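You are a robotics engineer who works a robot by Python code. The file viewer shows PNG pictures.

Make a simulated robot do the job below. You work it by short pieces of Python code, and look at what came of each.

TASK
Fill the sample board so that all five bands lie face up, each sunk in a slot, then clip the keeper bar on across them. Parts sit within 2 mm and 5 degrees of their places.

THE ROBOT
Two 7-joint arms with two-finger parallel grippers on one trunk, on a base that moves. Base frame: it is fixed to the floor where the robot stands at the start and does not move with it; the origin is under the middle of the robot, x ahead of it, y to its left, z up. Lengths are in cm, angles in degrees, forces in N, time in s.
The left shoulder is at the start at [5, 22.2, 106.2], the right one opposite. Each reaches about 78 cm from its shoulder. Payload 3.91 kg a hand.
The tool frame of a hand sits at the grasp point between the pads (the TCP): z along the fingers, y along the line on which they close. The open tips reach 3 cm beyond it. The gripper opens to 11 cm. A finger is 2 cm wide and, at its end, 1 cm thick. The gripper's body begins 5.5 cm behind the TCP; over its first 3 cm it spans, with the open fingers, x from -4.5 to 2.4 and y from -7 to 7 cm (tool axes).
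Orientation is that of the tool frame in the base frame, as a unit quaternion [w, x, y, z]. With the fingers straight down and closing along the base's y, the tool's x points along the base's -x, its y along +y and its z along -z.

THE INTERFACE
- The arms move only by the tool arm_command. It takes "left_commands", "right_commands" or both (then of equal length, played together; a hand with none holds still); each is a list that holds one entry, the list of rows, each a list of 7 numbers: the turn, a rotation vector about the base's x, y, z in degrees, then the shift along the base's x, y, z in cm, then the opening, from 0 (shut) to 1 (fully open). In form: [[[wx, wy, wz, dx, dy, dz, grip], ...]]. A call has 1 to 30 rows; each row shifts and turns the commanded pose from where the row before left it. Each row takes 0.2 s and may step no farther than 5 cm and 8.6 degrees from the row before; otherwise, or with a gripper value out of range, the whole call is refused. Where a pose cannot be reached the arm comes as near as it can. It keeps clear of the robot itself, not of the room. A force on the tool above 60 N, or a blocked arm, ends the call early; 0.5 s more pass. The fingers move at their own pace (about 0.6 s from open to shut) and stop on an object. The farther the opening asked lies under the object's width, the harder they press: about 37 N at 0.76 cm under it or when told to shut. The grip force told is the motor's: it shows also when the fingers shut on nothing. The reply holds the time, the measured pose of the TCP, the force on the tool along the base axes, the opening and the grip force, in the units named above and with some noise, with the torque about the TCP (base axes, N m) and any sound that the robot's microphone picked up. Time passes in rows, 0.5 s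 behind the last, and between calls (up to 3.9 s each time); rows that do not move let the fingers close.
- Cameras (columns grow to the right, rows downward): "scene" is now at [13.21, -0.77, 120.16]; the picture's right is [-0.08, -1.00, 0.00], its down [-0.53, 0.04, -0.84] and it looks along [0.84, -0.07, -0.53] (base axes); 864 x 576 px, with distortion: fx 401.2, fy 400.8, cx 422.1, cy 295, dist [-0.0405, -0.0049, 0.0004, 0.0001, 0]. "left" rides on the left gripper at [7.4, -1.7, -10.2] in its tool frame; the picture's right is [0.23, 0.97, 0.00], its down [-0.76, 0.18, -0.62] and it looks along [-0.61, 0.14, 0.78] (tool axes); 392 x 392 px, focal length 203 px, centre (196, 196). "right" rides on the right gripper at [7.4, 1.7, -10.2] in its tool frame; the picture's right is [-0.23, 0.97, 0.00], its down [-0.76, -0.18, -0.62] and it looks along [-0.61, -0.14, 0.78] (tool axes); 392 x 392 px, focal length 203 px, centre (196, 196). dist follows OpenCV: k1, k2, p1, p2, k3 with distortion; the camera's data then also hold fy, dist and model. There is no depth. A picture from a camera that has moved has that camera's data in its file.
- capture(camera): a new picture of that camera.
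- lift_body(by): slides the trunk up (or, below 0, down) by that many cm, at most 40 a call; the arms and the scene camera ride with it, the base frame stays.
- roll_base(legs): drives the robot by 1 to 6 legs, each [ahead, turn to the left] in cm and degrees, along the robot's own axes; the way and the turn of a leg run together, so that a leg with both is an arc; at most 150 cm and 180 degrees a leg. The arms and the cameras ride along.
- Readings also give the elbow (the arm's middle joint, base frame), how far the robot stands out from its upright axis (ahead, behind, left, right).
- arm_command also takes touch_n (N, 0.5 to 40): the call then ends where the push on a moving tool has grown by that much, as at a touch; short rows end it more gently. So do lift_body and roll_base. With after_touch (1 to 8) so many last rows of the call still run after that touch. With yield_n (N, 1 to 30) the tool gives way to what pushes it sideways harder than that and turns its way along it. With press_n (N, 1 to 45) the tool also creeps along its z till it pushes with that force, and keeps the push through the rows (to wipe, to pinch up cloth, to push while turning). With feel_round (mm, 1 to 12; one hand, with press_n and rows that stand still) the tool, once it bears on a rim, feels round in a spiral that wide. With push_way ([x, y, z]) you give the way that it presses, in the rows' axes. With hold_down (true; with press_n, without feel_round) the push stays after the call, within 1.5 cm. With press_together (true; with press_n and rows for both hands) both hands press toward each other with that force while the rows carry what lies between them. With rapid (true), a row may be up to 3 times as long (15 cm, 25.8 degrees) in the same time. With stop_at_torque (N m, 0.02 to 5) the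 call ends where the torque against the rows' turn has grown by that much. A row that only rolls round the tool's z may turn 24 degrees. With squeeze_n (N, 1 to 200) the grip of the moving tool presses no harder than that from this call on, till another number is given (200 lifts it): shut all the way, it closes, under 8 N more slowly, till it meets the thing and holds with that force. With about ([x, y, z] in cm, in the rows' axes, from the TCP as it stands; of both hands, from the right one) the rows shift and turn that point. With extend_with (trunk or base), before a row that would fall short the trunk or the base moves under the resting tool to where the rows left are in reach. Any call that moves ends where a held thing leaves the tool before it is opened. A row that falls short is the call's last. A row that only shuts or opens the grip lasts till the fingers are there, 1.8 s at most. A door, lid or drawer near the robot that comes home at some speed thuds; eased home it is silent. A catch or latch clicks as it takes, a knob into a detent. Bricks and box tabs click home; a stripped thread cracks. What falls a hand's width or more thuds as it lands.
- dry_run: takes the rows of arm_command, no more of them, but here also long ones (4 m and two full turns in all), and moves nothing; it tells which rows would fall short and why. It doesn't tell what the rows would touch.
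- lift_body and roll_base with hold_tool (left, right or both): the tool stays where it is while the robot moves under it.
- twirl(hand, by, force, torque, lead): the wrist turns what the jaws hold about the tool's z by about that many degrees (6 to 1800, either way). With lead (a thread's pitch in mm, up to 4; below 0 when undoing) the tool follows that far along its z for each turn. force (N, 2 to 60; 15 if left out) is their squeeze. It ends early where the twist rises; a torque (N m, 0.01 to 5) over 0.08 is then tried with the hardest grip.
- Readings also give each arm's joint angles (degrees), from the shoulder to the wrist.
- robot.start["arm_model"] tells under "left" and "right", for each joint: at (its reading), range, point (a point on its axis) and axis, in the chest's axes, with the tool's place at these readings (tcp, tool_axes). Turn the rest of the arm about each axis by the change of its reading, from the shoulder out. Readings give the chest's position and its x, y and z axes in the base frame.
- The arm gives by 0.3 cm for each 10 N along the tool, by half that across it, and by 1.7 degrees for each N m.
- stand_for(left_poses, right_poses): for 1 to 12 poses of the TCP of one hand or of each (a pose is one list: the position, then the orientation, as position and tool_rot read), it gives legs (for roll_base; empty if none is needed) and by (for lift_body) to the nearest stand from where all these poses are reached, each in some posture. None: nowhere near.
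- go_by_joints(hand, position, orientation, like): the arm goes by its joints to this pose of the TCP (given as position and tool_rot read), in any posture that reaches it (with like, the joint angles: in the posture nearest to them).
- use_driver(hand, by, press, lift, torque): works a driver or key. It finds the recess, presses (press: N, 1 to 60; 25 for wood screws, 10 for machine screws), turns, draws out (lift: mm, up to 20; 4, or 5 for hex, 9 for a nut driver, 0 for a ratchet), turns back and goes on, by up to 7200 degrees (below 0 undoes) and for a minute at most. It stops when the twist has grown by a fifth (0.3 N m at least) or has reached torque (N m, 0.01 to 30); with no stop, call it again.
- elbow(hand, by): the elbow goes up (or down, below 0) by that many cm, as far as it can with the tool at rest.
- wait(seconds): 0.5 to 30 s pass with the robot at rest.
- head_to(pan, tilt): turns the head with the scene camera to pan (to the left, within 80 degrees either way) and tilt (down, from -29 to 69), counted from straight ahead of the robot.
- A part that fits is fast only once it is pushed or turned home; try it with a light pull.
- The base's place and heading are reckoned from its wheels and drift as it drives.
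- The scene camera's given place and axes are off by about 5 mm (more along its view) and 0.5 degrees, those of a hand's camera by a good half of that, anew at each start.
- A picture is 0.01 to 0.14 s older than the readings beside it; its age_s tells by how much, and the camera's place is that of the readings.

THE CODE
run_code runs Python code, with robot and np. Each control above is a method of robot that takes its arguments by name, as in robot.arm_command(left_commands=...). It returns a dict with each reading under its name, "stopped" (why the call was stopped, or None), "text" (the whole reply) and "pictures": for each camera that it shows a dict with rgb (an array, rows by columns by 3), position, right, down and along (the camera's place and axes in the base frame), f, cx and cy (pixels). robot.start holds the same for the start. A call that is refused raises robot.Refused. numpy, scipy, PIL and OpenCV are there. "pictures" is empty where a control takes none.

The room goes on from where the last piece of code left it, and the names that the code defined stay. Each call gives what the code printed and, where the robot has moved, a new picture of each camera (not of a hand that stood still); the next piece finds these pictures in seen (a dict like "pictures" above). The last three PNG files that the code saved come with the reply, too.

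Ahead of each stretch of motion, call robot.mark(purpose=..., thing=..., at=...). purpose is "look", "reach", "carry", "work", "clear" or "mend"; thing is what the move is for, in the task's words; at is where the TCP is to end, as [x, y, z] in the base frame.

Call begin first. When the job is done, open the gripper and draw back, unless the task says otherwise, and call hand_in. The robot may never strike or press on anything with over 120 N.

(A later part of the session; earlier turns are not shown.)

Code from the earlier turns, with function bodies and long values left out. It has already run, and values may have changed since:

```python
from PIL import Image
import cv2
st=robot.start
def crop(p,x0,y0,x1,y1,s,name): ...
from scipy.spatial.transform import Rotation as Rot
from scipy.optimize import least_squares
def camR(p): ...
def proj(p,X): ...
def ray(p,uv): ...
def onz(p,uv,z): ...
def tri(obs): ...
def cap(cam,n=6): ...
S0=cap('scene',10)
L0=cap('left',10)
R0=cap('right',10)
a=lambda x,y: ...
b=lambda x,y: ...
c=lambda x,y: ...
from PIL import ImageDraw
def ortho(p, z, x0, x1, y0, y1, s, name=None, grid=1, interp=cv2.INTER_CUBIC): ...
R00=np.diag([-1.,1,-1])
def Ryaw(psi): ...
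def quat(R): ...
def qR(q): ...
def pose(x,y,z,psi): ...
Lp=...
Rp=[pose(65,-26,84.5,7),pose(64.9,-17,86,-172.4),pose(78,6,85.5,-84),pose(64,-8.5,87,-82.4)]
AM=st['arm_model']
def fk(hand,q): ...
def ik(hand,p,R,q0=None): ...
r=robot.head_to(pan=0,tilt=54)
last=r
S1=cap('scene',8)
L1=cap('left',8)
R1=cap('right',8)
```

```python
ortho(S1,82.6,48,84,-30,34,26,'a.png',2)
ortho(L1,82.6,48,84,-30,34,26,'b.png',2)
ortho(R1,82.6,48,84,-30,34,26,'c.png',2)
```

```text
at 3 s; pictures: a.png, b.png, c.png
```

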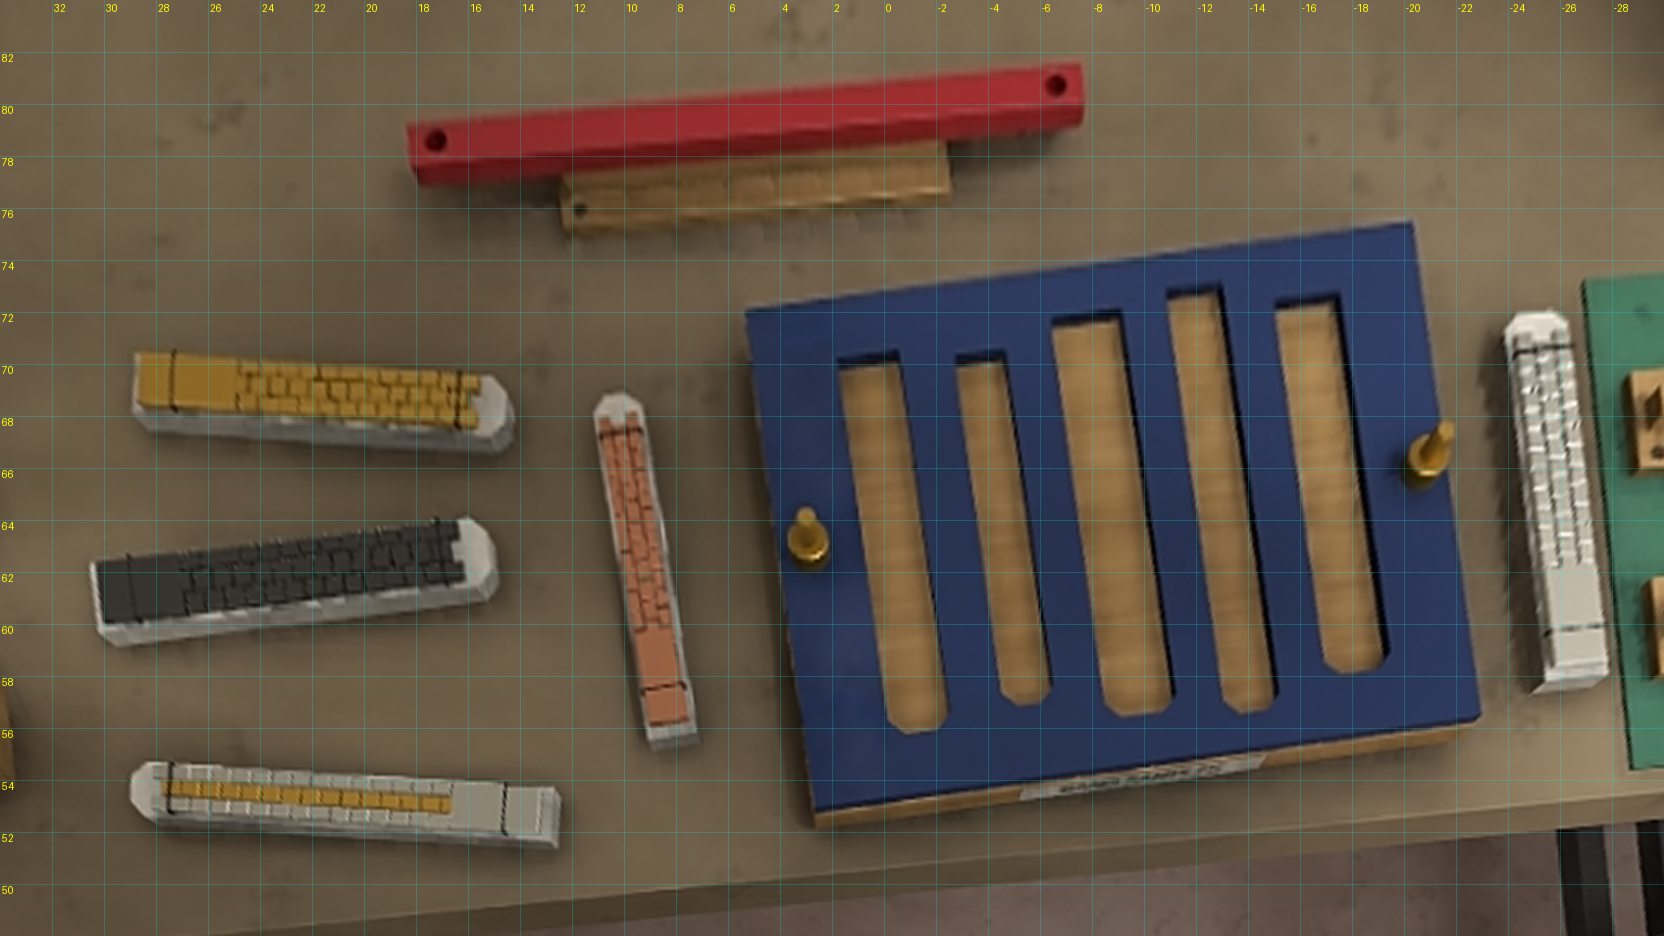

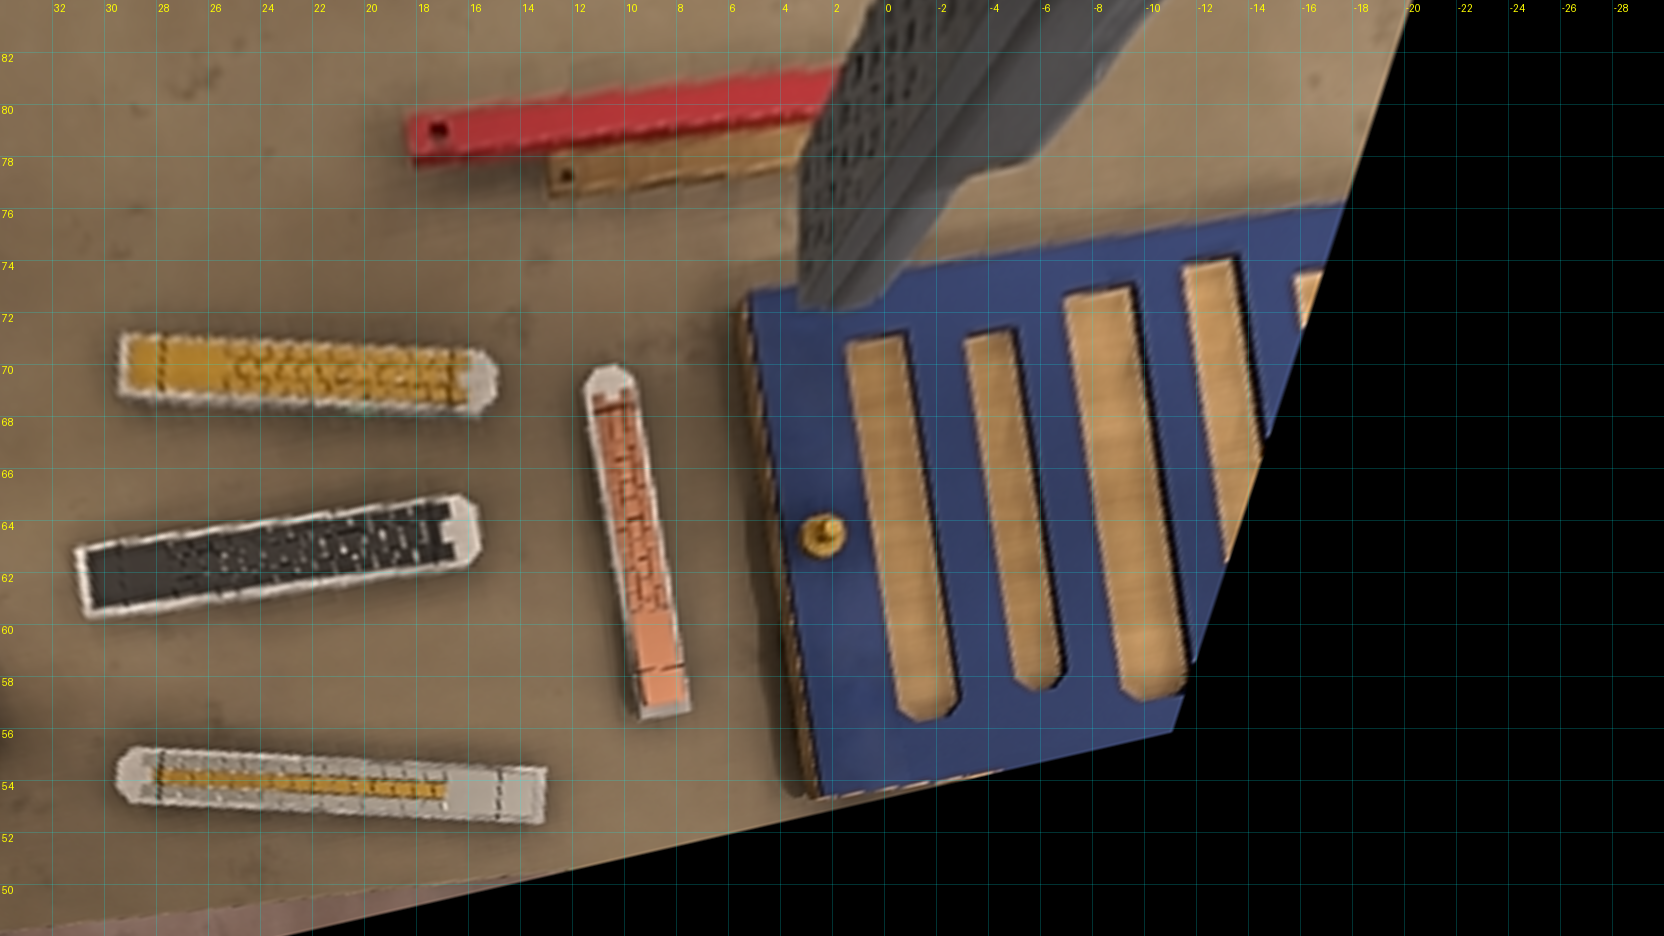

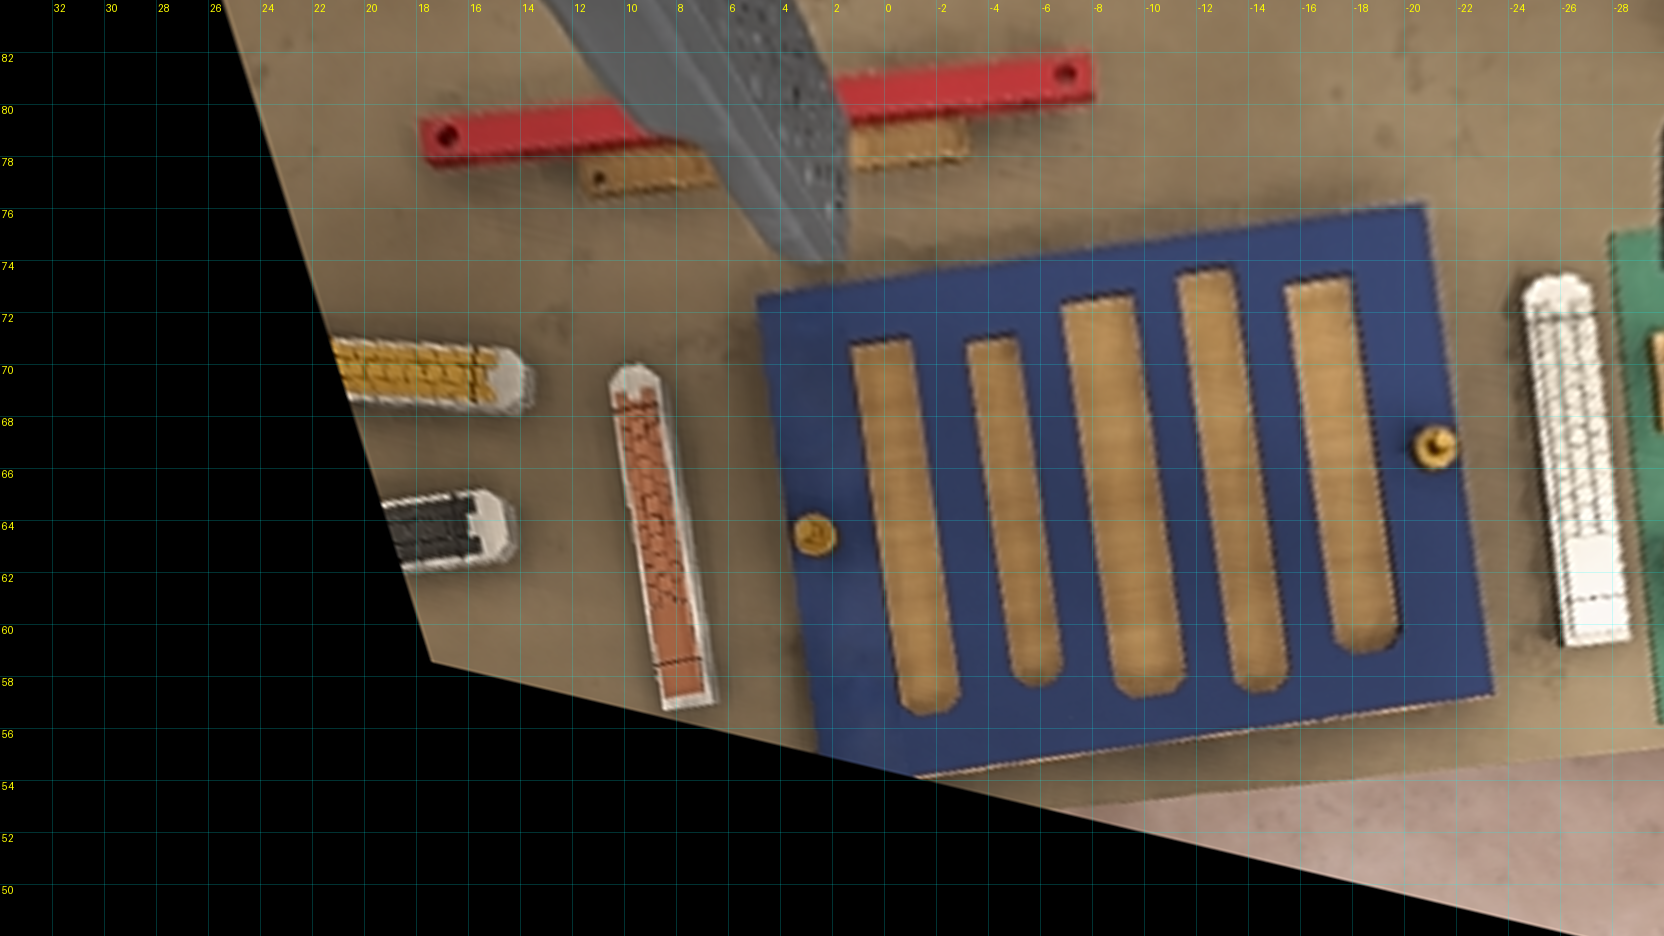

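```python
from scipy.ndimage import map_coordinates, gaussian_filter1d
for i in range(3):
    p=robot.capture(camera='left')['pictures']['left'];print(p['position'],p['right'],p['along'])
PAR={};SIG={};PRI={}
def setp(k,v,s):
    PAR[k]=np.array(v,float).ravel();PRI[k]=PAR[k].copy();SIG[k]=np.ones_like(PAR[k])*np.array(s,float)
setp('c_scene',[0]*6,[.5,.5,.8,.5,.5,.5]);setp('c_left',[0]*6,[.3,.3,.45,.3,.3,.3]);setp('c_right',[0]*6,[.3,.3,.45,.3,.3,.3])
setp('board',[65.0,-9.1,7.8],[5,5,5]);setp('zb',[82.7],2);setp('zt',[81.1],2);setp('depth',[.4],.3);setp('th',[.8],.3)
setp('bdim',[19.6,25.9],1)
setp('sv',[8.4,4.2,0,-4.25,-8.35],.5);setp('su',[0]*5,.1)
setp('sL',[14.7,13.7,15.7,16.7,14.7],.5);setp('sW',[2.4,2.0,2.8,2.2,2.6],.3)
NAMES=['gold','copper','black','two','silver']
for n,v,d in zip(NAMES,[(69.7,22.1,-92.6),(63.2,9.5,8.8),(62.6,23.3,-83),(53.8,21.3,87.2),(66,-26.6,6)],[(14.6,2.3),(13.6,1.9),(15.6,2.7),(16.6,2.1),(14.6,2.5)]):
    setp('p_'+n,v,[3,3,5]);setp('d_'+n,d,[.5,.3])
setp('base0',[0,0,0],[.5,.5,.5])
VIEWS={}
def addview(name,p,cam,objs,old=False,mask=None):
    VIEWS[name]=dict(p=p,cam=cam,objs=objs,old=old,mask=mask,obs=[])
    setp('v_'+name,[0]*6,[.04,.04,.04,.1,.1,.1])
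def Rz(a):
    c,s=np.cos(np.radians(a)),np.sin(np.radians(a));return np.array([[c,-s,0],[s,c,0],[0,0,1]])
def rv(v): return Rot.from_rotvec(np.radians(v)).as_matrix()
def corr(p,cam,P=PAR,v=None,old=False):
    q=dict(p);C=camR(p);u,_,vt=np.linalg.svd(C);C=u@vt
    e=P['c_'+cam]+(0 if v is None else v)
    pos=p['position']+e[:3]@C;C=rv(e[3:]).T@C
    if old:
        B=Rz(P['base0'][2]);pos=B@pos+np.r_[P['base0'][:2],0];C=C@B.T
    q['position']=pos;q['right'],q['down'],q['along']=C
    q['cx']=p['cx']-.5;q['cy']=p['cy']-.5
    return q
def vcam(name,P=PAR):
    V=VIEWS[name];return corr(V['p'],V['cam'],P,P['v_'+name],V['old'])
def rect_edges(T,R,L,W,m0,m1,ch):
    # returns dict side->(A,B,outward normal); +u end is chamfered by ch
    E={}
    E['l']=([-L/2+m0,W/2],[L/2-ch-m0,W/2],[0,1]);E['r']=([-L/2+m0,-W/2],[L/2-ch-m0,-W/2],[0,-1])
    E['s']=([-L/2,-W/2+m1],[-L/2,W/2-m1],[-1,0]);w=max(W/2-ch-m1*.6,.1);E['n']=([L/2,-w],[L/2,w],[1,0])
    return {k:(T+R[:,:2]@a,T+R[:,:2]@b,R[:,:2]@n) for k,(a,b,n) in E.items()}
UP=np.array([0,0,1.])
def slotpose(i,P=PAR):
    bx,by,ba=P['board'];return np.array([bx,by,P['zb'][0]])+Rz(ba)@[P['su'][i],P['sv'][i],0],ba+180
def edges(obj,cp,P=PAR):
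    # -> dict key:(A,B,n_out,channel weights,sign of (inside-outside))
    out={}
    if obj=='board':
        bx,by,ba=P['board']
        for k,(A,B,n) in rect_edges(np.array([bx,by,P['zb'][0]]),Rz(ba),*P['bdim'],.6,.6,0).items():
            if (cp-A)@n>0: A=A-UP*P['depth'][0];B=B-UP*P['depth'][0]
            out[k]=(A,B,n,(-1,0,1))
    elif obj[:4]=='slot':
        i=int(obj[4]);T,a=slotpose(i,P)
        for k,(A,B,n) in rect_edges(T,Rz(a),P['sL'][i],P['sW'][i],.4,.35,.6).items():
            if (cp-A)@n<0: A=A-UP*P['depth'][0];B=B-UP*P['depth'][0]
            out[k]=(A,B,n,(.6,.4,0))
    elif obj in NAMES:
        x,y,a=P['p_'+obj]
        for k,(A,B,n) in rect_edges(np.array([x,y,P['zt'][0]+P['th'][0]]),Rz(a),*P['d_'+obj],.4,.3,.6).items():
            t=(cp-A)@n/(cp-A)[2]
            if t>0: A=A-UP*P['th'][0];B=B-UP*P['th'][0]
            out[k]=(A,B,n,(0,.3,.7) if t>{'l':-.2,'r':-.2,'s':-.55,'n':-2}[k] else None)
    else: out=EXTRA[obj](cp,P)
    return out
EXTRA={}
def measure(name,rng=3,thr=5):
    V=VIEWS[name];c=vcam(name);V['obs']=[];rgb=np.asarray(V['p']['rgb'],float);H,W=rgb.shape[:2]
    for obj in V['objs']:
        for k,(A,B,n,ch) in edges(obj,c['position']).items():
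            if ch is None or (obj,k) in V.get('skip',()): continue
            if min((A-c['position'])@c['along'],(B-c['position'])@c['along'])<2: continue
            im=rgb@np.array(ch,float)
            l=np.linalg.norm(np.diff(proj(c,[A,B]),axis=0));N=int(np.clip(l/4,3,24))
            ts=(np.arange(N)+.5)/N;X=A+ts[:,None]*(B-A);uv=proj(c,X)
            tg=proj(c,X+(B-A)*.01)-uv;tg/=np.linalg.norm(tg,axis=1,keepdims=True)
            nn=np.stack([-tg[:,1],tg[:,0]],1);nn*=np.sign(((proj(c,X+n*.1)-uv)*nn).sum(1))[:,None]
            s=np.arange(-rng-1,rng+1.01,.1);T=[];U=[]
            for j in range(N):
                if not(4<uv[j,0]<W-5 and 4<uv[j,1]<H-5):continue
                if V['mask'] is not None and V['mask'][int(uv[j,1]),int(uv[j,0])]:continue
                if obj in V.get('omask',{}) and V['omask'][obj][int(uv[j,1]),int(uv[j,0])]:continue
                hw=min(l/N/2,3)
                pts=uv[j]+s[:,None,None]*nn[j]+np.linspace(-hw,hw,5)[None,:,None]*tg[j]
                pr=map_coordinates(im,[pts[...,1],pts[...,0]],order=1,mode='nearest').mean(1)
                g=-gaussian_filter1d(pr,5,order=1,mode='nearest')*10
                i=10+np.argmax(g[10:-10])
                if g[i]<thr or i<=10 or i>=len(s)-11:continue
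                T.append(ts[j]);U.append(uv[j]+s[i]*nn[j])
            if T:V['obs'].append((obj,k,np.array(T),np.array(U)))
def vres(name,P):
    V=VIEWS[name];c=vcam(name,P);cache={};Xs=[];Ds=[];Us=[];Ns=[]
    for obj,k,T,U in V['obs']:
        if obj not in cache:cache[obj]=edges(obj,c['position'],P)
        A,B,n,_=cache[obj][k];Xs.append(A+T[:,None]*(B-A));Ds.append(np.tile((B-A)*.01,(len(T),1)));Us.append(U);Ns.append(np.tile(n*.1,(len(T),1)))
    out=[]
    if Xs:
        X=np.vstack(Xs);uv=proj(c,X);tg=proj(c,X+np.vstack(Ds))-uv;tg/=np.linalg.norm(tg,axis=1,keepdims=True)
        nn=np.stack([-tg[:,1],tg[:,0]],1);nn*=np.sign(((proj(c,X+np.vstack(Ns))-uv)*nn).sum(1))[:,None]
        out.append(((np.vstack(Us)-uv)*nn).sum(1))
    for fn,uv,w in V.get('pts',[]): out.append((proj(c,fn(P))[0]-uv)*w)
    return np.concatenate(out) if out else np.zeros(0)
CONS=[]
def solve(views,keys=None,sig=.5,nfev=12):
    if keys is None: keys=[k for k in PAR if not k.startswith('v_') or k[2:] in views]
    sz=np.cumsum([0]+[len(PAR[k]) for k in keys])
    def unpack(x):
        P=dict(PAR)
        for i,k in enumerate(keys):P[k]=x[sz[i]:sz[i+1]]
        return P
    x=np.concatenate([PAR[k] for k in keys]);x0=np.concatenate([PRI[k] for k in keys]);sg=np.concatenate([SIG[k] for k in keys])
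    class Rec(dict):
        def __getitem__(s,k): s.used.add(k);return dict.__getitem__(s,k)
    fns=[(lambda P,v=v:vres(v,P)/sig,True) for v in views]+[(c,False) for c in CONS]
    for it in range(nfev):
        Hh=np.diag(1/sg**2);g=(x-x0)/sg**2
        for fn,rob in fns:
            P=Rec(unpack(x));P.used=set();r=np.atleast_1d(fn(P))
            idx=[j for i,k in enumerate(keys) if k in P.used for j in range(sz[i],sz[i+1])]
            if not len(r) or not idx:continue
            J=np.zeros((len(r),len(idx)))
            for a,j in enumerate(idx):
                y=x.copy();y[j]+=1e-4;J[:,a]=(fn(unpack(y))-r)/1e-4
            w=1/(1+(r/1.0)**2) if rob else np.ones_like(r)
            Hh[np.ix_(idx,idx)]+=J.T@(J*w[:,None]);g[idx]+=J.T@(w*r)
        dx=-np.linalg.solve(Hh,g);x=x+dx
        if np.abs(dx).max()<3e-3:break
    PAR.update(unpack(x));sd=np.sqrt(np.diag(np.linalg.inv(Hh)))
    return {k:sd[sz[i]:sz[i+1]] for i,k in enumerate(keys)}
def show(name,fn,box=None,s=4):
    V=VIEWS[name];c=vcam(name);rgb=np.asarray(V['p']['rgb']).astype(np.uint8)
    x0,y0,x1,y1=box or (0,0,rgb.shape[1],rgb.shape[0])
    I=Image.fromarray(rgb).crop((x0,y0,x1,y1)).resize((int((x1-x0)*s),int((y1-y0)*s)),Image.BICUBIC);d=ImageDraw.Draw(I)
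    f=lambda uv:[((u+.5-x0)*s,(v+.5-y0)*s) for u,v in uv]
    for obj in V['objs']:
        for k,(A,B,n,ch) in edges(obj,c['position']).items():
            if min((A-c['position'])@c['along'],(B-c['position'])@c['along'])>2: d.line(f(proj(c,np.linspace(A,B,6))),fill=(0,255,0) if ch else (0,150,255))
    for obj,k,T,U in V['obs']:
        for u,v in f(U):d.ellipse([u-1.5,v-1.5,u+1.5,v+1.5],fill=(255,0,0))
    I.save(fn)
def handmask(cam,opening):
    # fingers and body of the own gripper
    p=(L0 if cam=='left' else R0);Rt=qR(st[cam+'_tool_rot']);t=np.array(st[cam+'_position']);c=corr(p,cam)
    m=np.zeros((392,392),np.uint8)
    def box(xs,ys,zs):
        X=np.array([[x,y,z] for x in xs for y in ys for z in zs])@Rt.T+t
        cv2.fillConvexPoly(m,cv2.convexHull(np.round(proj(c,X)).astype(np.int32)),1)
    for sg in(1,-1):
        box([-1.15,1.15],[sg*(opening/2-.1),sg*(opening/2+1.2)],[3.1,0]);box([-1.3,1.3],[sg*(opening/2-.1),sg*(opening/2+1.6)],[1.2,-5.5])
    box([-2.4,2.4],[-7,7],[-5.5,-8]);m[300:]=1
    return cv2.dilate(m,np.ones((7,7),np.uint8))>0
SL=['slot%d'%i for i in range(5)];ALL=['board']+SL+NAMES
addview('S1',S1,'scene',ALL);addview('L1',L1,'left',ALL,mask=handmask('left',11));addview('R1',R1,'right',ALL,mask=handmask('right',11))
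# coarse start from board corners read in the rectified views
def o2(p,px,py): return proj(p,[[84-py/26,34-px/26,82.6]])[0]
def bc(su,sv): return lambda P:np.r_[P['board'][:2],P['zb'][0]]+Rz(P['board'][2])@[su*P['bdim'][0]/2,sv*P['bdim'][1]/2,0]
def be(n,s): return lambda P:np.r_[P['p_'+n][:2],P['zt'][0]+P['th'][0]]+Rz(P['p_'+n][2])@[s*P['d_'+n][0]/2,0,0]
VIEWS['S1']['pts']=[(f,o2(S1,*u),1) for f,u in [(bc(1,1),(745,310)),(bc(1,-1),(1412,221)),(bc(-1,-1),(1481,714)),(bc(-1,1),(813,808)),(be('copper',1),(617,393)),(be('copper',-1),(671,733)),(be('two',1),(130,789)),(be('two',-1),(552,813)),(be('gold',1),(507,406)),(be('gold',-1),(133,381)),(be('black',1),(492,549)),(be('black',-1),(94,597)),(be('silver',1),(1536,311)),(be('silver',-1),(1578,675))]]
VIEWS['L1']['pts']=[(f,o2(L1,*u),1) for f,u in [(bc(1,1),(752,290)),(bc(-1,1),(823,796)),(be('copper',1),(608,365)),(be('copper',-1),(665,715)),(be('two',1),(116,774)),(be('two',-1),(546,796)),(be('gold',1),(498,381)),(be('gold',-1),(119,362)),(be('black',1),(480,528)),(be('black',-1),(79,583))]]
VIEWS['R1']['pts']=[(f,o2(R1,*u),1) for f,u in [(bc(1,1),(755,296)),(bc(1,-1),(1425,202)),(bc(-1,-1),(1495,694)),(be('copper',1),(633,364)),(be('copper',-1),(687,707)),(be('silver',1),(1557,273)),(be('silver',-1),(1598,643))]]
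solve(['S1','L1','R1'],sig=1)
for v in VIEWS:VIEWS[v]['pts']=[]
for rng in(2.5,1.5):
    for v in VIEWS:measure(v,rng)
    sd=solve(list(VIEWS))
def rep(sd):
    for k in sd:print(k,np.round(PAR[k],3),'+-',np.round(sd[k],2))
rep(sd)
show('S1','a.png',(110,180,700,390),3);show('L1','b.png',(0,0,300,180),5);show('R1','c.png',(80,0,392,180),5)
```

```text
[ 53.51  15.43 120.19] [-0.2241  0.9745 -0.0016] [ 0.6068  0.1382 -0.7827]
[ 53.51  15.43 120.19] [-0.2241  0.9745 -0.0016] [ 0.6068  0.1382 -0.7827]
[ 53.51  15.43 120.19] [-0.2241  0.9745 -0.0016] [ 0.6068  0.1382 -0.7827]
c_scene [-0.024 -0.556 -0.168 -0.004  0.176 -0.378] +- [0.22 0.24 0.3  0.13 0.18 0.19]
c_left [-0.108 -0.286  0.487 -0.032 -0.139  0.2  ] +- [0.22 0.22 0.29 0.17 0.17 0.18]
c_right [ 0.098  0.032 -0.562 -0.113 -0.    -0.209] +- [0.22 0.22 0.29 0.2  0.19 0.19]
board [64.945 -9.119  8.262] +- [0.27 0.23 0.2 ]
zb [82.676] +- [0.39]
zt [80.912] +- [0.4]
depth [0.443] +- [0.02]
th [0.922] +- [0.08]
bdim [19.418 26.284] +- [0.16 0.21]
sv [ 8.648  4.327  0.009 -4.308 -8.619] +- [0.07 0.04 0.01 0.04 0.07]
su [-0.026 -0.019 -0.024 -0.011 -0.015] +- [0.02 0.02 0.02 0.02 0.02]
sL [14.754 13.777 15.744 16.727 14.781] +- [0.12 0.11 0.13 0.14 0.13]
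sW [2.42  2.038 2.827 2.234 2.612] +- [0.02 0.02 0.03 0.02 0.03]
p_gold [ 70.126  22.195 -93.068] +- [0.33 0.27 0.3 ]
d_gold [14.612  2.298] +- [0.14 0.3 ]
p_copper [63.431  9.42   9.766] +- [0.27 0.22 0.25]
d_copper [13.676  1.927] +- [0.12 0.03]
p_black [ 63.008  23.324 -82.445] +- [0.31 0.27 0.26]
d_black [15.595  2.698] +- [0.14 0.3 ]
p_two [54.    21.33  86.826] +- [0.25 0.25 0.22]
d_two [16.609  2.157] +- [0.14 0.02]
p_silver [ 66.608 -27.434   6.824] +- [0.3  0.36 0.44]
d_silver [14.622  2.496] +- [0.14 0.3 ]
base0 [0. 0. 0.] +- [0.5 0.5 0.5]
v_S1 [-0.    -0.004 -0.    -0.     0.007 -0.015] +- [0.04 0.04 0.04 0.1  0.1  0.1 ]
v_L1 [-0.002 -0.005  0.004 -0.004 -0.015  0.022] +- [0.04 0.04 0.04 0.1  0.1  0.1 ]
v_R1 [ 0.002  0.001 -0.004 -0.013 -0.    -0.023] +- [0.04 0.04 0.04 0.1  0.1  0.1 ]
at 3 s; pictures: a.png, b.png, c.png
```

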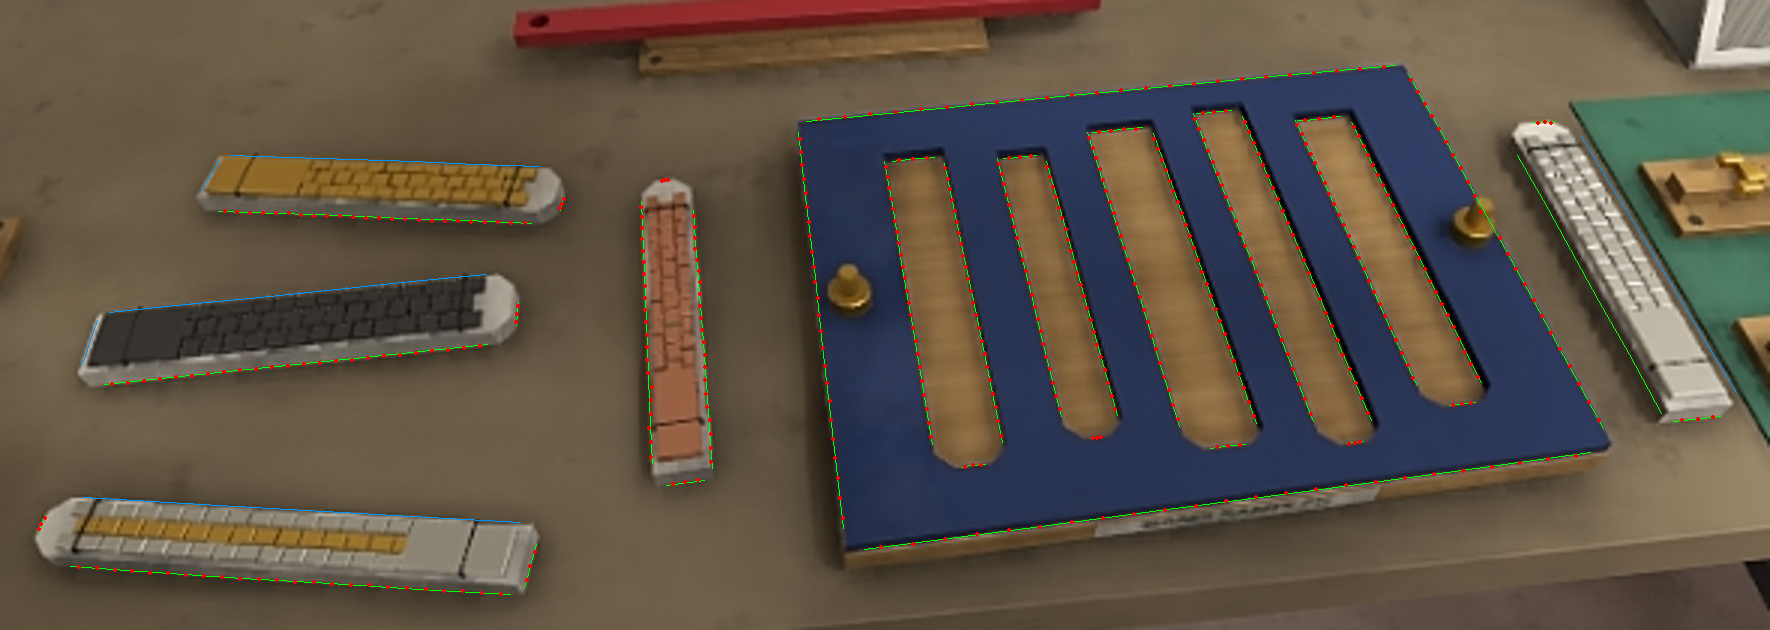

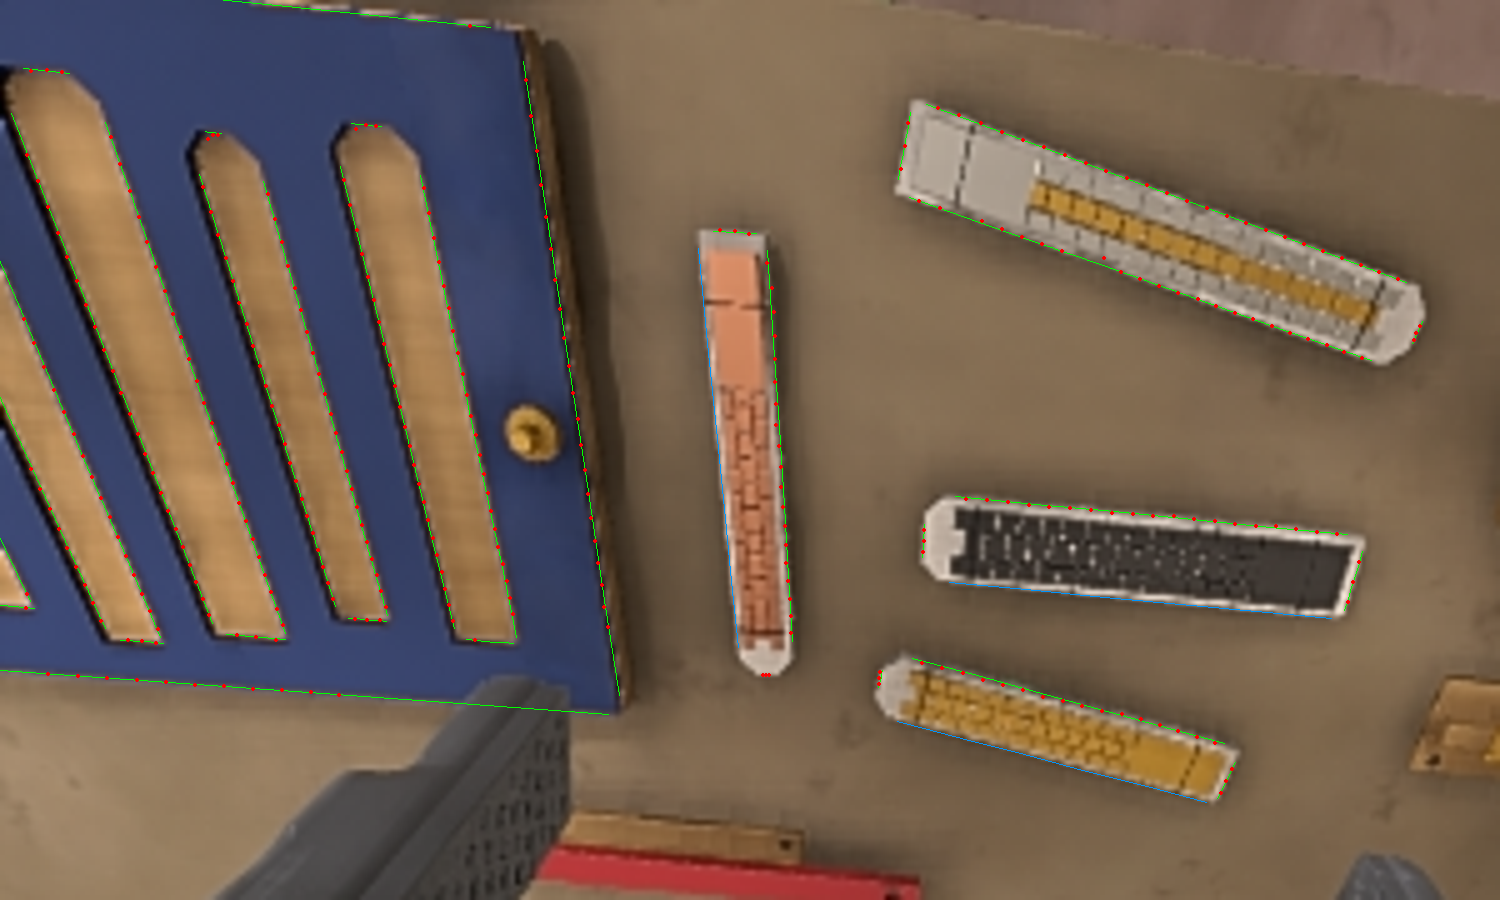

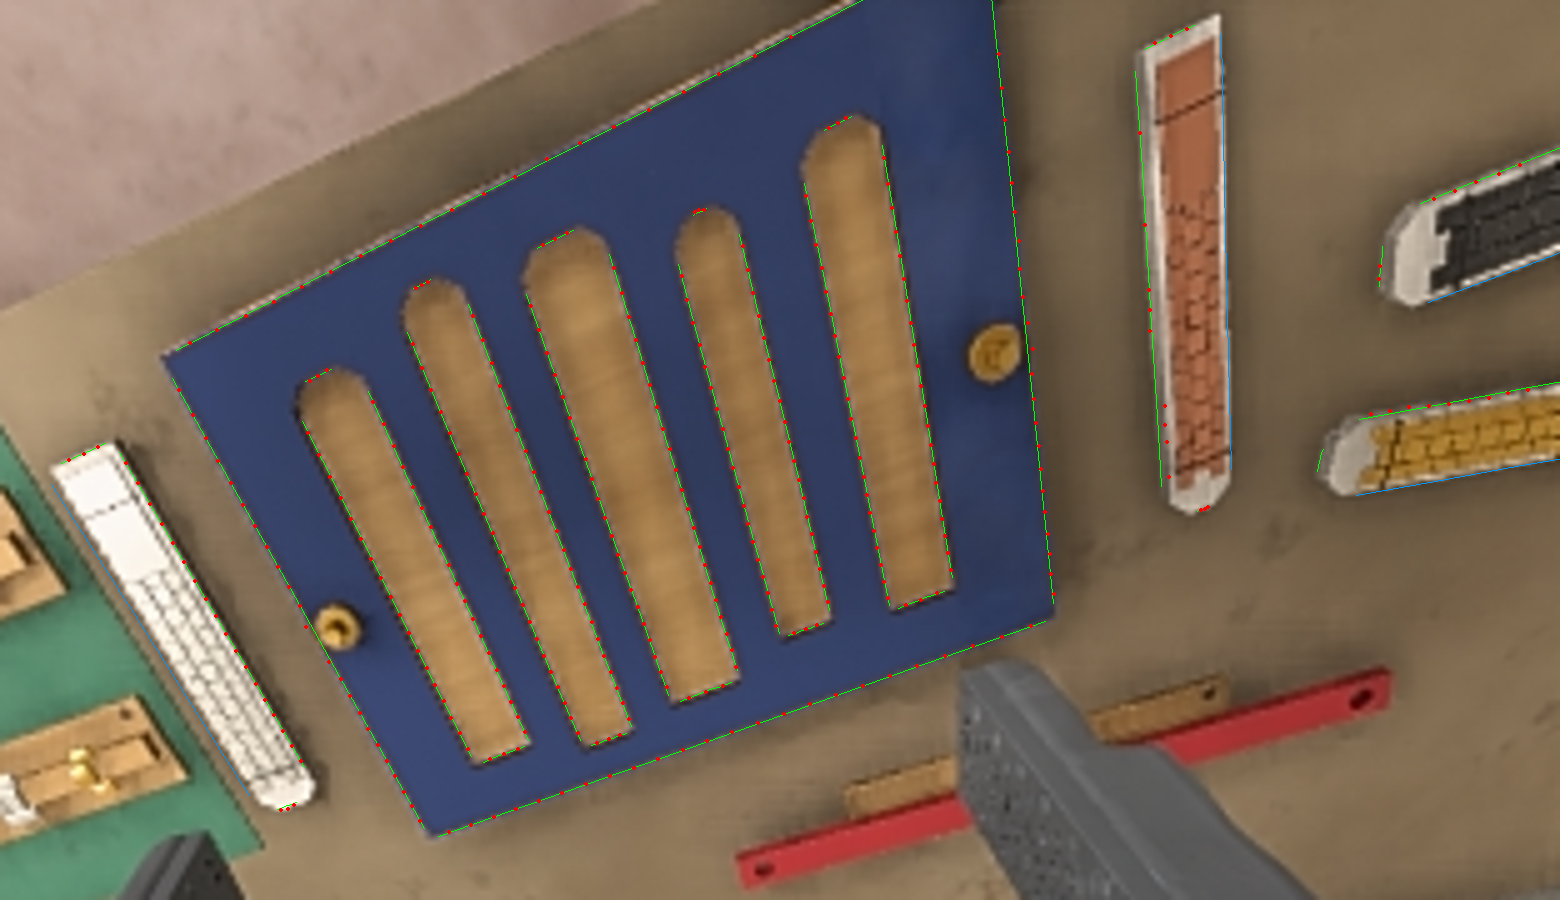

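```python
addview('S0',S0,'scene',['board']+SL,old=True);addview('L0',L0,'left',['board']+SL,old=True,mask=handmask('left',11));addview('R0',R0,'right',['board']+SL,old=True,mask=handmask('right',11))
for rng in(4,2,1.5):
    for v in ['S0','L0','R0']:measure(v,rng)
    sd=solve(list(VIEWS))
rep({k:v for k,v in sd.items() if k[0]!='d'})
GRIP={'left':1.,'right':1.}
def cur(h): return np.array(last[h+'_position'],float),qR(last[h+'_tool_rot'])
def yawof(R):
    M=R@R00.T;return np.degrees(np.arctan2(M[1,0]-M[0,1],M[0,0]+M[1,1]))
def tiltof(R): return Rot.from_matrix(R@Ryaw(yawof(R)).T).as_rotvec(degrees=True)
def ease(n,a=.2):
    t=(np.arange(n)+.5)/n;v=np.minimum(1,np.minimum(t,1-t)/a);return np.cumsum(v)/v.sum()
def sstep(t,a,b):
    u=np.clip((t-a)/(b-a),0,1);return u*u*(3-2*u)
def mkrows(h,Ps,Rs,Gs):
    p,R=cur(h);rows=[]
    for p1,R1_,g in zip(Ps,Rs,Gs):
        rows.append([float(x) for x in np.r_[Rot.from_matrix(R1_@R.T).as_rotvec(degrees=True),p1-p,g]]);p,R=p1,R1_
    return rows
def path(h,p1,psi1,g1=None,n=12,top=None,way=0,xy=(0,1),rot=(0,1),gr=(0,.6),up=.25,dn=.7,tilt=(0,0,0)):
    p0,Ra=cur(h);p1=np.array(p1,float);y0=yawof(Ra);t0=tiltof(Ra)
    d=(psi1-y0+180)%360-180
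    if way and np.sign(d)!=way:d+=360*way
    t=np.arange(1,n+1)/n;s=sstep(t,*xy)
    Ps=p0+s[:,None]*(p1-p0)
    Ps[:,2]=p0[2]+sstep(t,0,1)*(p1[2]-p0[2]) if top is None else p0[2]+sstep(t,0,up)*(top-p0[2])+sstep(t,dn,1)*(p1[2]-top)
    i0,i1=int(round(rot[0]*n)),int(round(rot[1]*n));sr=np.r_[np.zeros(i0),ease(i1-i0,.1),np.ones(n-i1)]
    Rs=[rv(t0*(1-u)+np.array(tilt)*u)@Ryaw(y0+d*u) for u in sr]
    g0=GRIP[h];g1=g0 if g1 is None else g1
    return mkrows(h,Ps,Rs,g0+(g1-g0)*sstep(t,*gr))
def brief(r,hs=('left','right')):
    print('t',r['time'],'stopped:',r['stopped'])
    for h in hs:
        R=qR(r[h+'_tool_rot']);print(h,r[h+'_position'],'yaw %.2f'%yawof(R),'tilt',np.round(tiltof(R)[:2],2),'F',r[h+'_wrist_force'],'T',r[h+'_ft_torque'],'open',r[h+'_opening'],'grip',r[h+'_grasp_force'],'q',r[h+'_joint angles'])
    for l in r['text'].split('\n'):
        if not l.startswith(('left_pos','left_tool','left_wrist_force:','left_ft_torque:','left_open','left_grasp','left_joint','left_elbow','right_pos','right_tool','right_wrist_force:','right_ft_torque:','right_open','right_grasp','right_joint','right_elbow','time','trunk','robot x','stands','chest axes','head')):print(l)
def go(left=None,right=None,**kw):
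    global last
    if left is not None:kw['left_commands']=[left]
    if right is not None:kw['right_commands']=[right]
    r=robot.arm_command(**kw);last={**last,**r}
    if left is not None:GRIP['left']=left[-1][6]
    if right is not None:GRIP['right']=right[-1][6]
    brief(last,[h for h,x in(('left',left),('right',right)) if x is not None]);return r
g=PAR['p_gold'];s_=PAR['p_silver'];zt=PAR['zt'][0]
tL=[g[0],g[1],zt+6];tR=[s_[0],s_[1],zt+6]
rl=path('left',tL,g[2]+180,.37,n=14,xy=(0,.85),rot=(0,.93));rr=path('right',tR,s_[2],.37,n=14,xy=(0,.85))
print(robot.dry_run(left_commands=[rl],right_commands=[rr])['text'])
```

```text
c_scene [-0.015 -0.434 -0.274 -0.062  0.235 -0.41 ] +- [0.21 0.18 0.21 0.1  0.16 0.15]
c_left [-0.014 -0.396  0.403 -0.033 -0.159  0.164] +- [0.21 0.19 0.23 0.15 0.15 0.16]
c_right [ 0.048  0.081 -0.602 -0.107 -0.034 -0.229] +- [0.21 0.19 0.23 0.15 0.17 0.17]
board [64.914 -9.207  8.286] +- [0.24 0.22 0.18]
zb [82.52] +- [0.33]
zt [80.754] +- [0.34]
th [0.927] +- [0.08]
bdim [19.505 26.423] +- [0.13 0.18]
sv [ 8.703  4.36   0.019 -4.321 -8.658] +- [0.06 0.03 0.01 0.03 0.06]
su [-0.037 -0.027 -0.034 -0.022 -0.023] +- [0.02 0.02 0.02 0.02 0.02]
sL [14.817 13.838 15.82  16.816 14.85 ] +- [0.11 0.1  0.11 0.12 0.11]
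sW [2.429 2.044 2.837 2.241 2.626] +- [0.02 0.02 0.02 0.02 0.03]
p_gold [ 70.08   22.255 -93.014] +- [0.31 0.26 0.28]
p_copper [63.373  9.425  9.766] +- [0.24 0.21 0.23]
p_black [ 62.933  23.383 -82.391] +- [0.28 0.25 0.24]
p_two [53.894 21.379 86.855] +- [0.21 0.24 0.2 ]
p_silver [ 66.591 -27.605   6.891] +- [0.27 0.33 0.42]
base0 [ 0.373  0.015 -0.093] +- [0.18 0.13 0.11]
v_S1 [-0.004 -0.008 -0.007  0.033 -0.01  -0.018] +- [0.04 0.04 0.04 0.08 0.08 0.08]
v_L1 [-0.011  0.003  0.017 -0.044 -0.018  0.003] +- [0.04 0.04 0.04 0.09 0.08 0.09]
v_R1 [-0.001 -0.014 -0.015  0.06  -0.005 -0.066] +- [0.04 0.04 0.04 0.08 0.08 0.09]
v_S0 [ 0.004  0.006  0.006 -0.036  0.02   0.002] +- [0.04 0.04 0.04 0.08 0.08 0.08]
v_L0 [ 0.011 -0.01  -0.014  0.04   0.     0.015] +- [0.04 0.04 0.04 0.09 0.08 0.09]
v_R0 [ 0.002  0.016  0.01  -0.072  0.001  0.04 ] +- [0.04 0.04 0.04 0.08 0.08 0.09]
every row is in reach
at 3 s; pictures: scene
```

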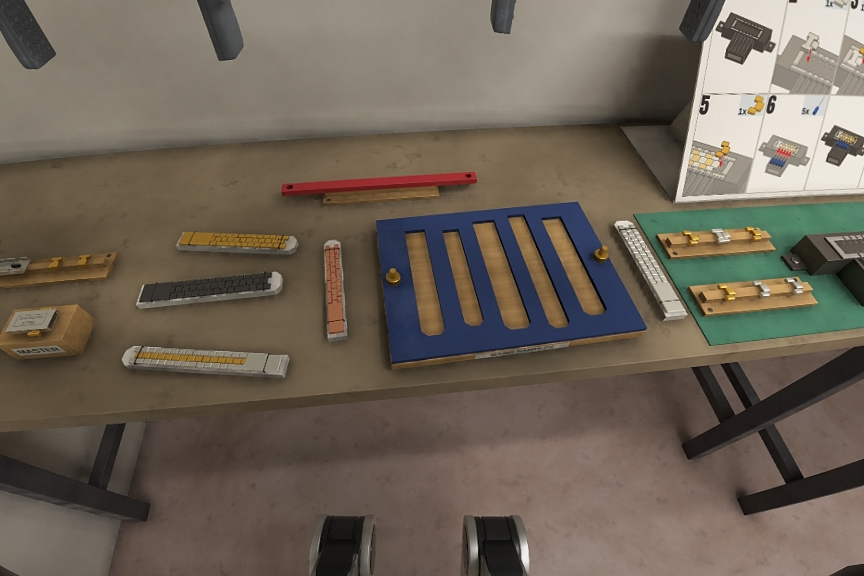

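```python
def mark(purpose,thing,at): robot.mark(purpose=purpose,thing=thing,at=[round(float(x),2) for x in at])
mark('reach','silver band',[tR[0],tR[1],zt+3.5])
go(right=rr)
R2=cap('right');S2=cap('scene');RD={'R2':dict(last)}
addview('R2',R2,'right',['board']+SL+['silver'],mask=handmask('right',last['right_opening']))
show('R2','a.png',s=3)
```

```text
t 6.3 stopped: None
right [66.35, -27.67, 86.94] yaw 6.77 tilt [0.22 0.13] F [1.3, 0.3, -0.3] T [-0.01, 0.01, 0.03] open 4.09 grip 0.1 q [96.2, 60.7, -98.4, 108.2, -87.8, 86.1, -139.9]
right joints allow a turn about the tool's z of: [310.0, -30.0]
chest position: [24.25, -0.04, 106.25]
at 6 s; pictures: scene, right, a.png
```

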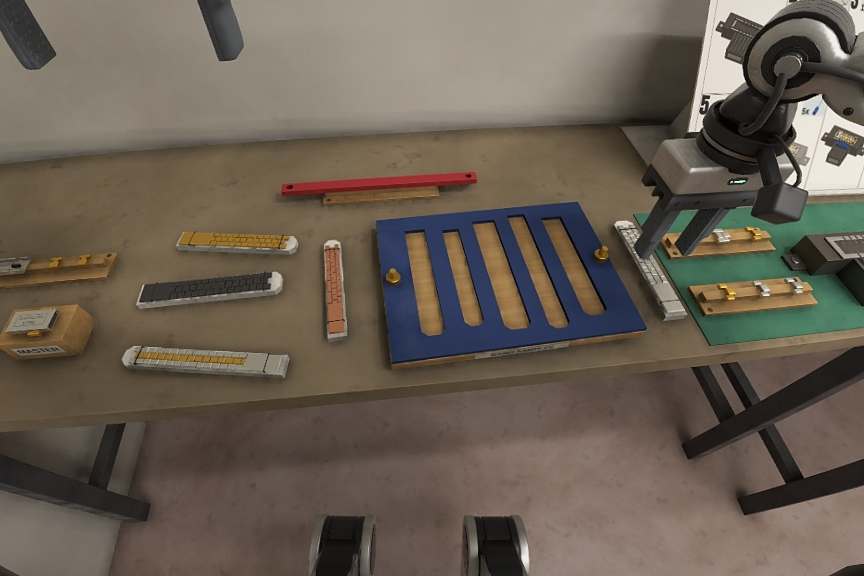

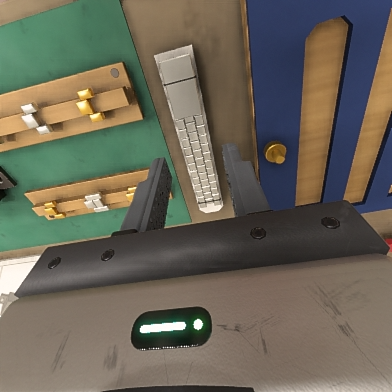

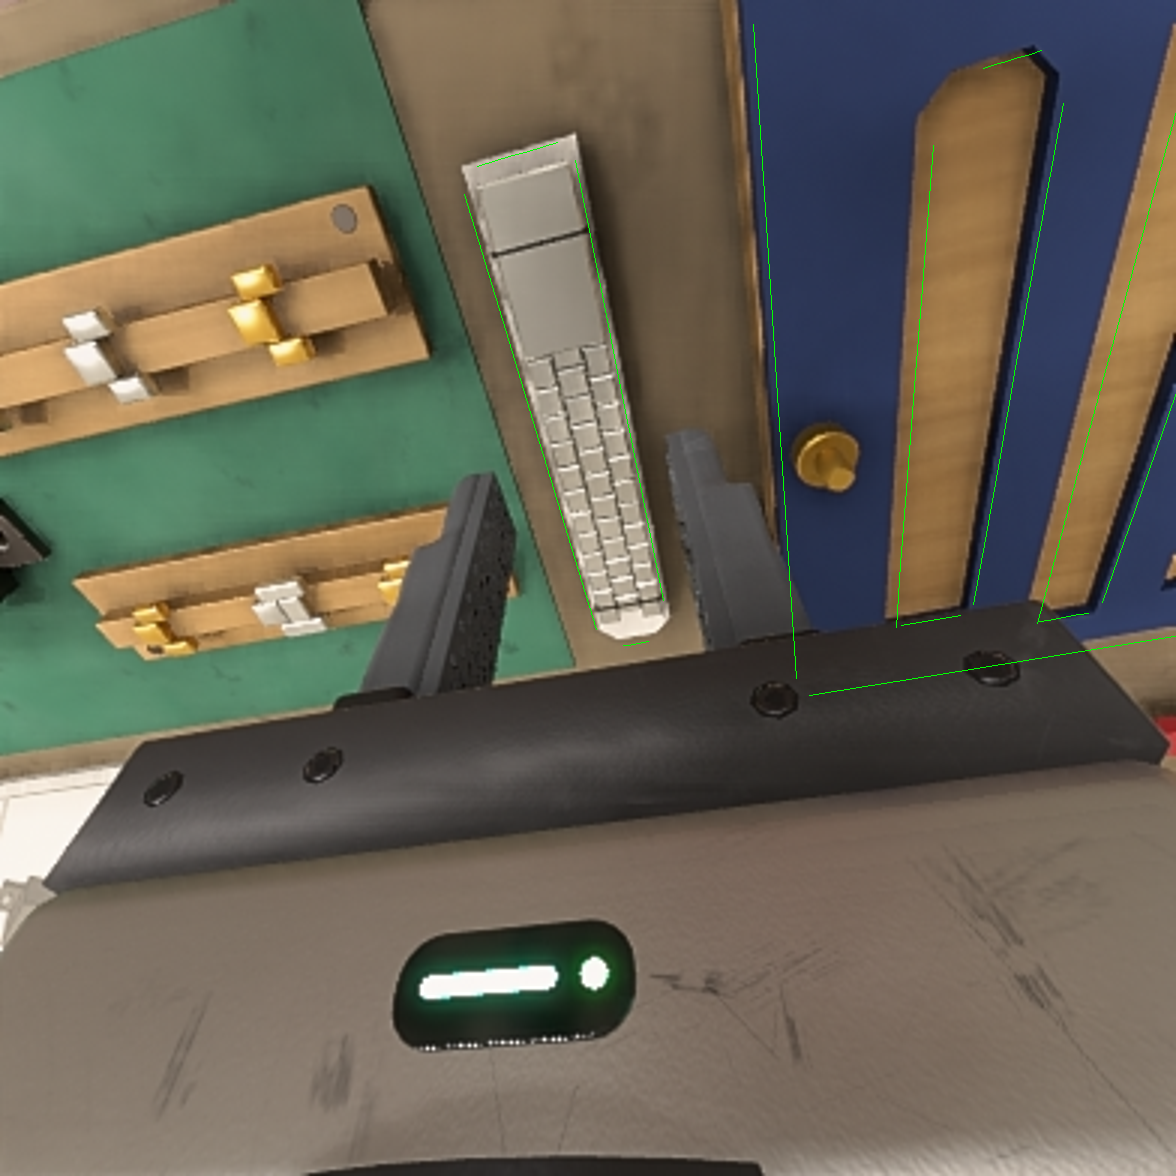

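```python
VIEWS['R2']['objs']=['board','slot3','slot4','silver']
for rng in(7,3,1.5):
    measure('R2',rng)
    for v in ['S1','R1','L1']:measure(v,2.5 if rng>2 else 1.5)
    sd=solve(list(VIEWS))
rep(sd)
show('R2','a.png',(100,0,392,230),s=5)
def multi(items,name):
    ims=[]
    for p,(x0,y0,x1,y1),s in items:
        im=Image.fromarray(np.asarray(p['rgb']).astype(np.uint8)).crop((x0,y0,x1,y1)).resize((int((x1-x0)*s),int((y1-y0)*s)),Image.BICUBIC);d=ImageDraw.Draw(im,'RGBA')
        for x in range(-(-x0//10)*10,x1,10):d.line([((x+.5-x0)*s,0),((x+.5-x0)*s,im.height)],fill=(0,255,255,45));d.text(((x+.5-x0)*s+2,0),str(x),fill=(255,255,0))
        for y in range(-(-y0//10)*10,y1,10):d.line([(0,(y+.5-y0)*s),(im.width,(y+.5-y0)*s)],fill=(0,255,255,45));d.text((0,(y+.5-y0)*s),str(y),fill=(255,255,0))
        ims.append(im)
    I=Image.new('RGB',(sum(i.width for i in ims),max(i.height for i in ims)));x=0
    for i in ims:I.paste(i,(x,0));x+=i.width
    I.save(name)
multi([(R2,(145,145,185,205),10),(R2,(210,135,250,195),10),(R1,(100,155,140,215),10),(R0,(260,120,300,180),10)],'b.png')
multi([(S2,(620,190,740,280),12)],'c.png')
```

```text
c_scene [ 0.181 -0.363 -0.511 -0.197 -0.031 -0.189] +- [0.21 0.18 0.21 0.1  0.14 0.13]
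c_left [ 0.114 -0.534  0.271 -0.245  0.097  0.182] +- [0.19 0.19 0.21 0.15 0.14 0.15]
c_right [-0.041  0.153 -0.498 -0.062 -0.037 -0.271] +- [0.2  0.17 0.22 0.11 0.12 0.15]
board [65.088 -9.266  8.275] +- [0.18 0.19 0.16]
zb [81.868] +- [0.22]
zt [80.716] +- [0.22]
depth [0.441] +- [0.02]
th [0.619] +- [0.09]
bdim [19.789 26.813] +- [0.05 0.06]
sv [ 8.816e+00  4.402e+00 -4.000e-03 -4.403e+00 -8.805e+00] +- [0.02 0.01 0.01 0.01 0.02]
su [-0.025 -0.016 -0.033 -0.033 -0.04 ] +- [0.02 0.02 0.02 0.02 0.02]
sL [15.071 14.038 16.073 17.075 15.063] +- [0.06 0.05 0.05 0.06 0.05]
sW [2.469 2.073 2.875 2.261 2.665] +- [0.01 0.01 0.02 0.02 0.01]
p_gold [ 70.045  22.65  -93.244] +- [0.25 0.21 0.27]
d_gold [14.877  2.298] +- [0.1 0.3]
p_copper [63.388  9.632  9.692] +- [0.19 0.19 0.19]
d_copper [13.943  2.006] +- [0.08 0.02]
p_black [ 62.849  23.761 -82.587] +- [0.25 0.21 0.23]
d_black [15.862  2.698] +- [0.09 0.3 ]
p_two [53.787 21.818 86.879] +- [0.19 0.2  0.18]
d_two [17.129  2.2  ] +- [0.09 0.02]
p_silver [ 66.662 -27.682   6.812] +- [0.19 0.21 0.19]
d_silver [14.75   2.559] +- [0.1  0.02]
base0 [ 0.011  0.064 -0.128] +- [0.09 0.13 0.11]
v_S1 [-0.006 -0.006 -0.009 -0.016 -0.102  0.091] +- [0.04 0.04 0.04 0.08 0.08 0.08]
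v_L1 [-0.009  0.     0.015 -0.076  0.007  0.014] +- [0.04 0.04 0.04 0.09 0.08 0.09]
v_R1 [ 0.017 -0.044  0.006  0.095  0.019 -0.05 ] +- [0.04 0.04 0.04 0.08 0.08 0.08]
v_S0 [ 0.008  0.004  0.007  0.008  0.101 -0.098] +- [0.04 0.04 0.04 0.08 0.08 0.08]
v_L0 [ 0.011 -0.01  -0.013  0.049  0.004  0.006] +- [0.04 0.04 0.04 0.09 0.08 0.09]
v_R0 [ 0.004  0.01   0.009 -0.051  0.022  0.058] +- [0.04 0.04 0.04 0.08 0.08 0.09]
v_R2 [-0.022  0.036 -0.019 -0.051 -0.045 -0.038] +- [0.04 0.04 0.04 0.09 0.09 0.09]
at 6 s; pictures: a.png, b.png, c.png
```

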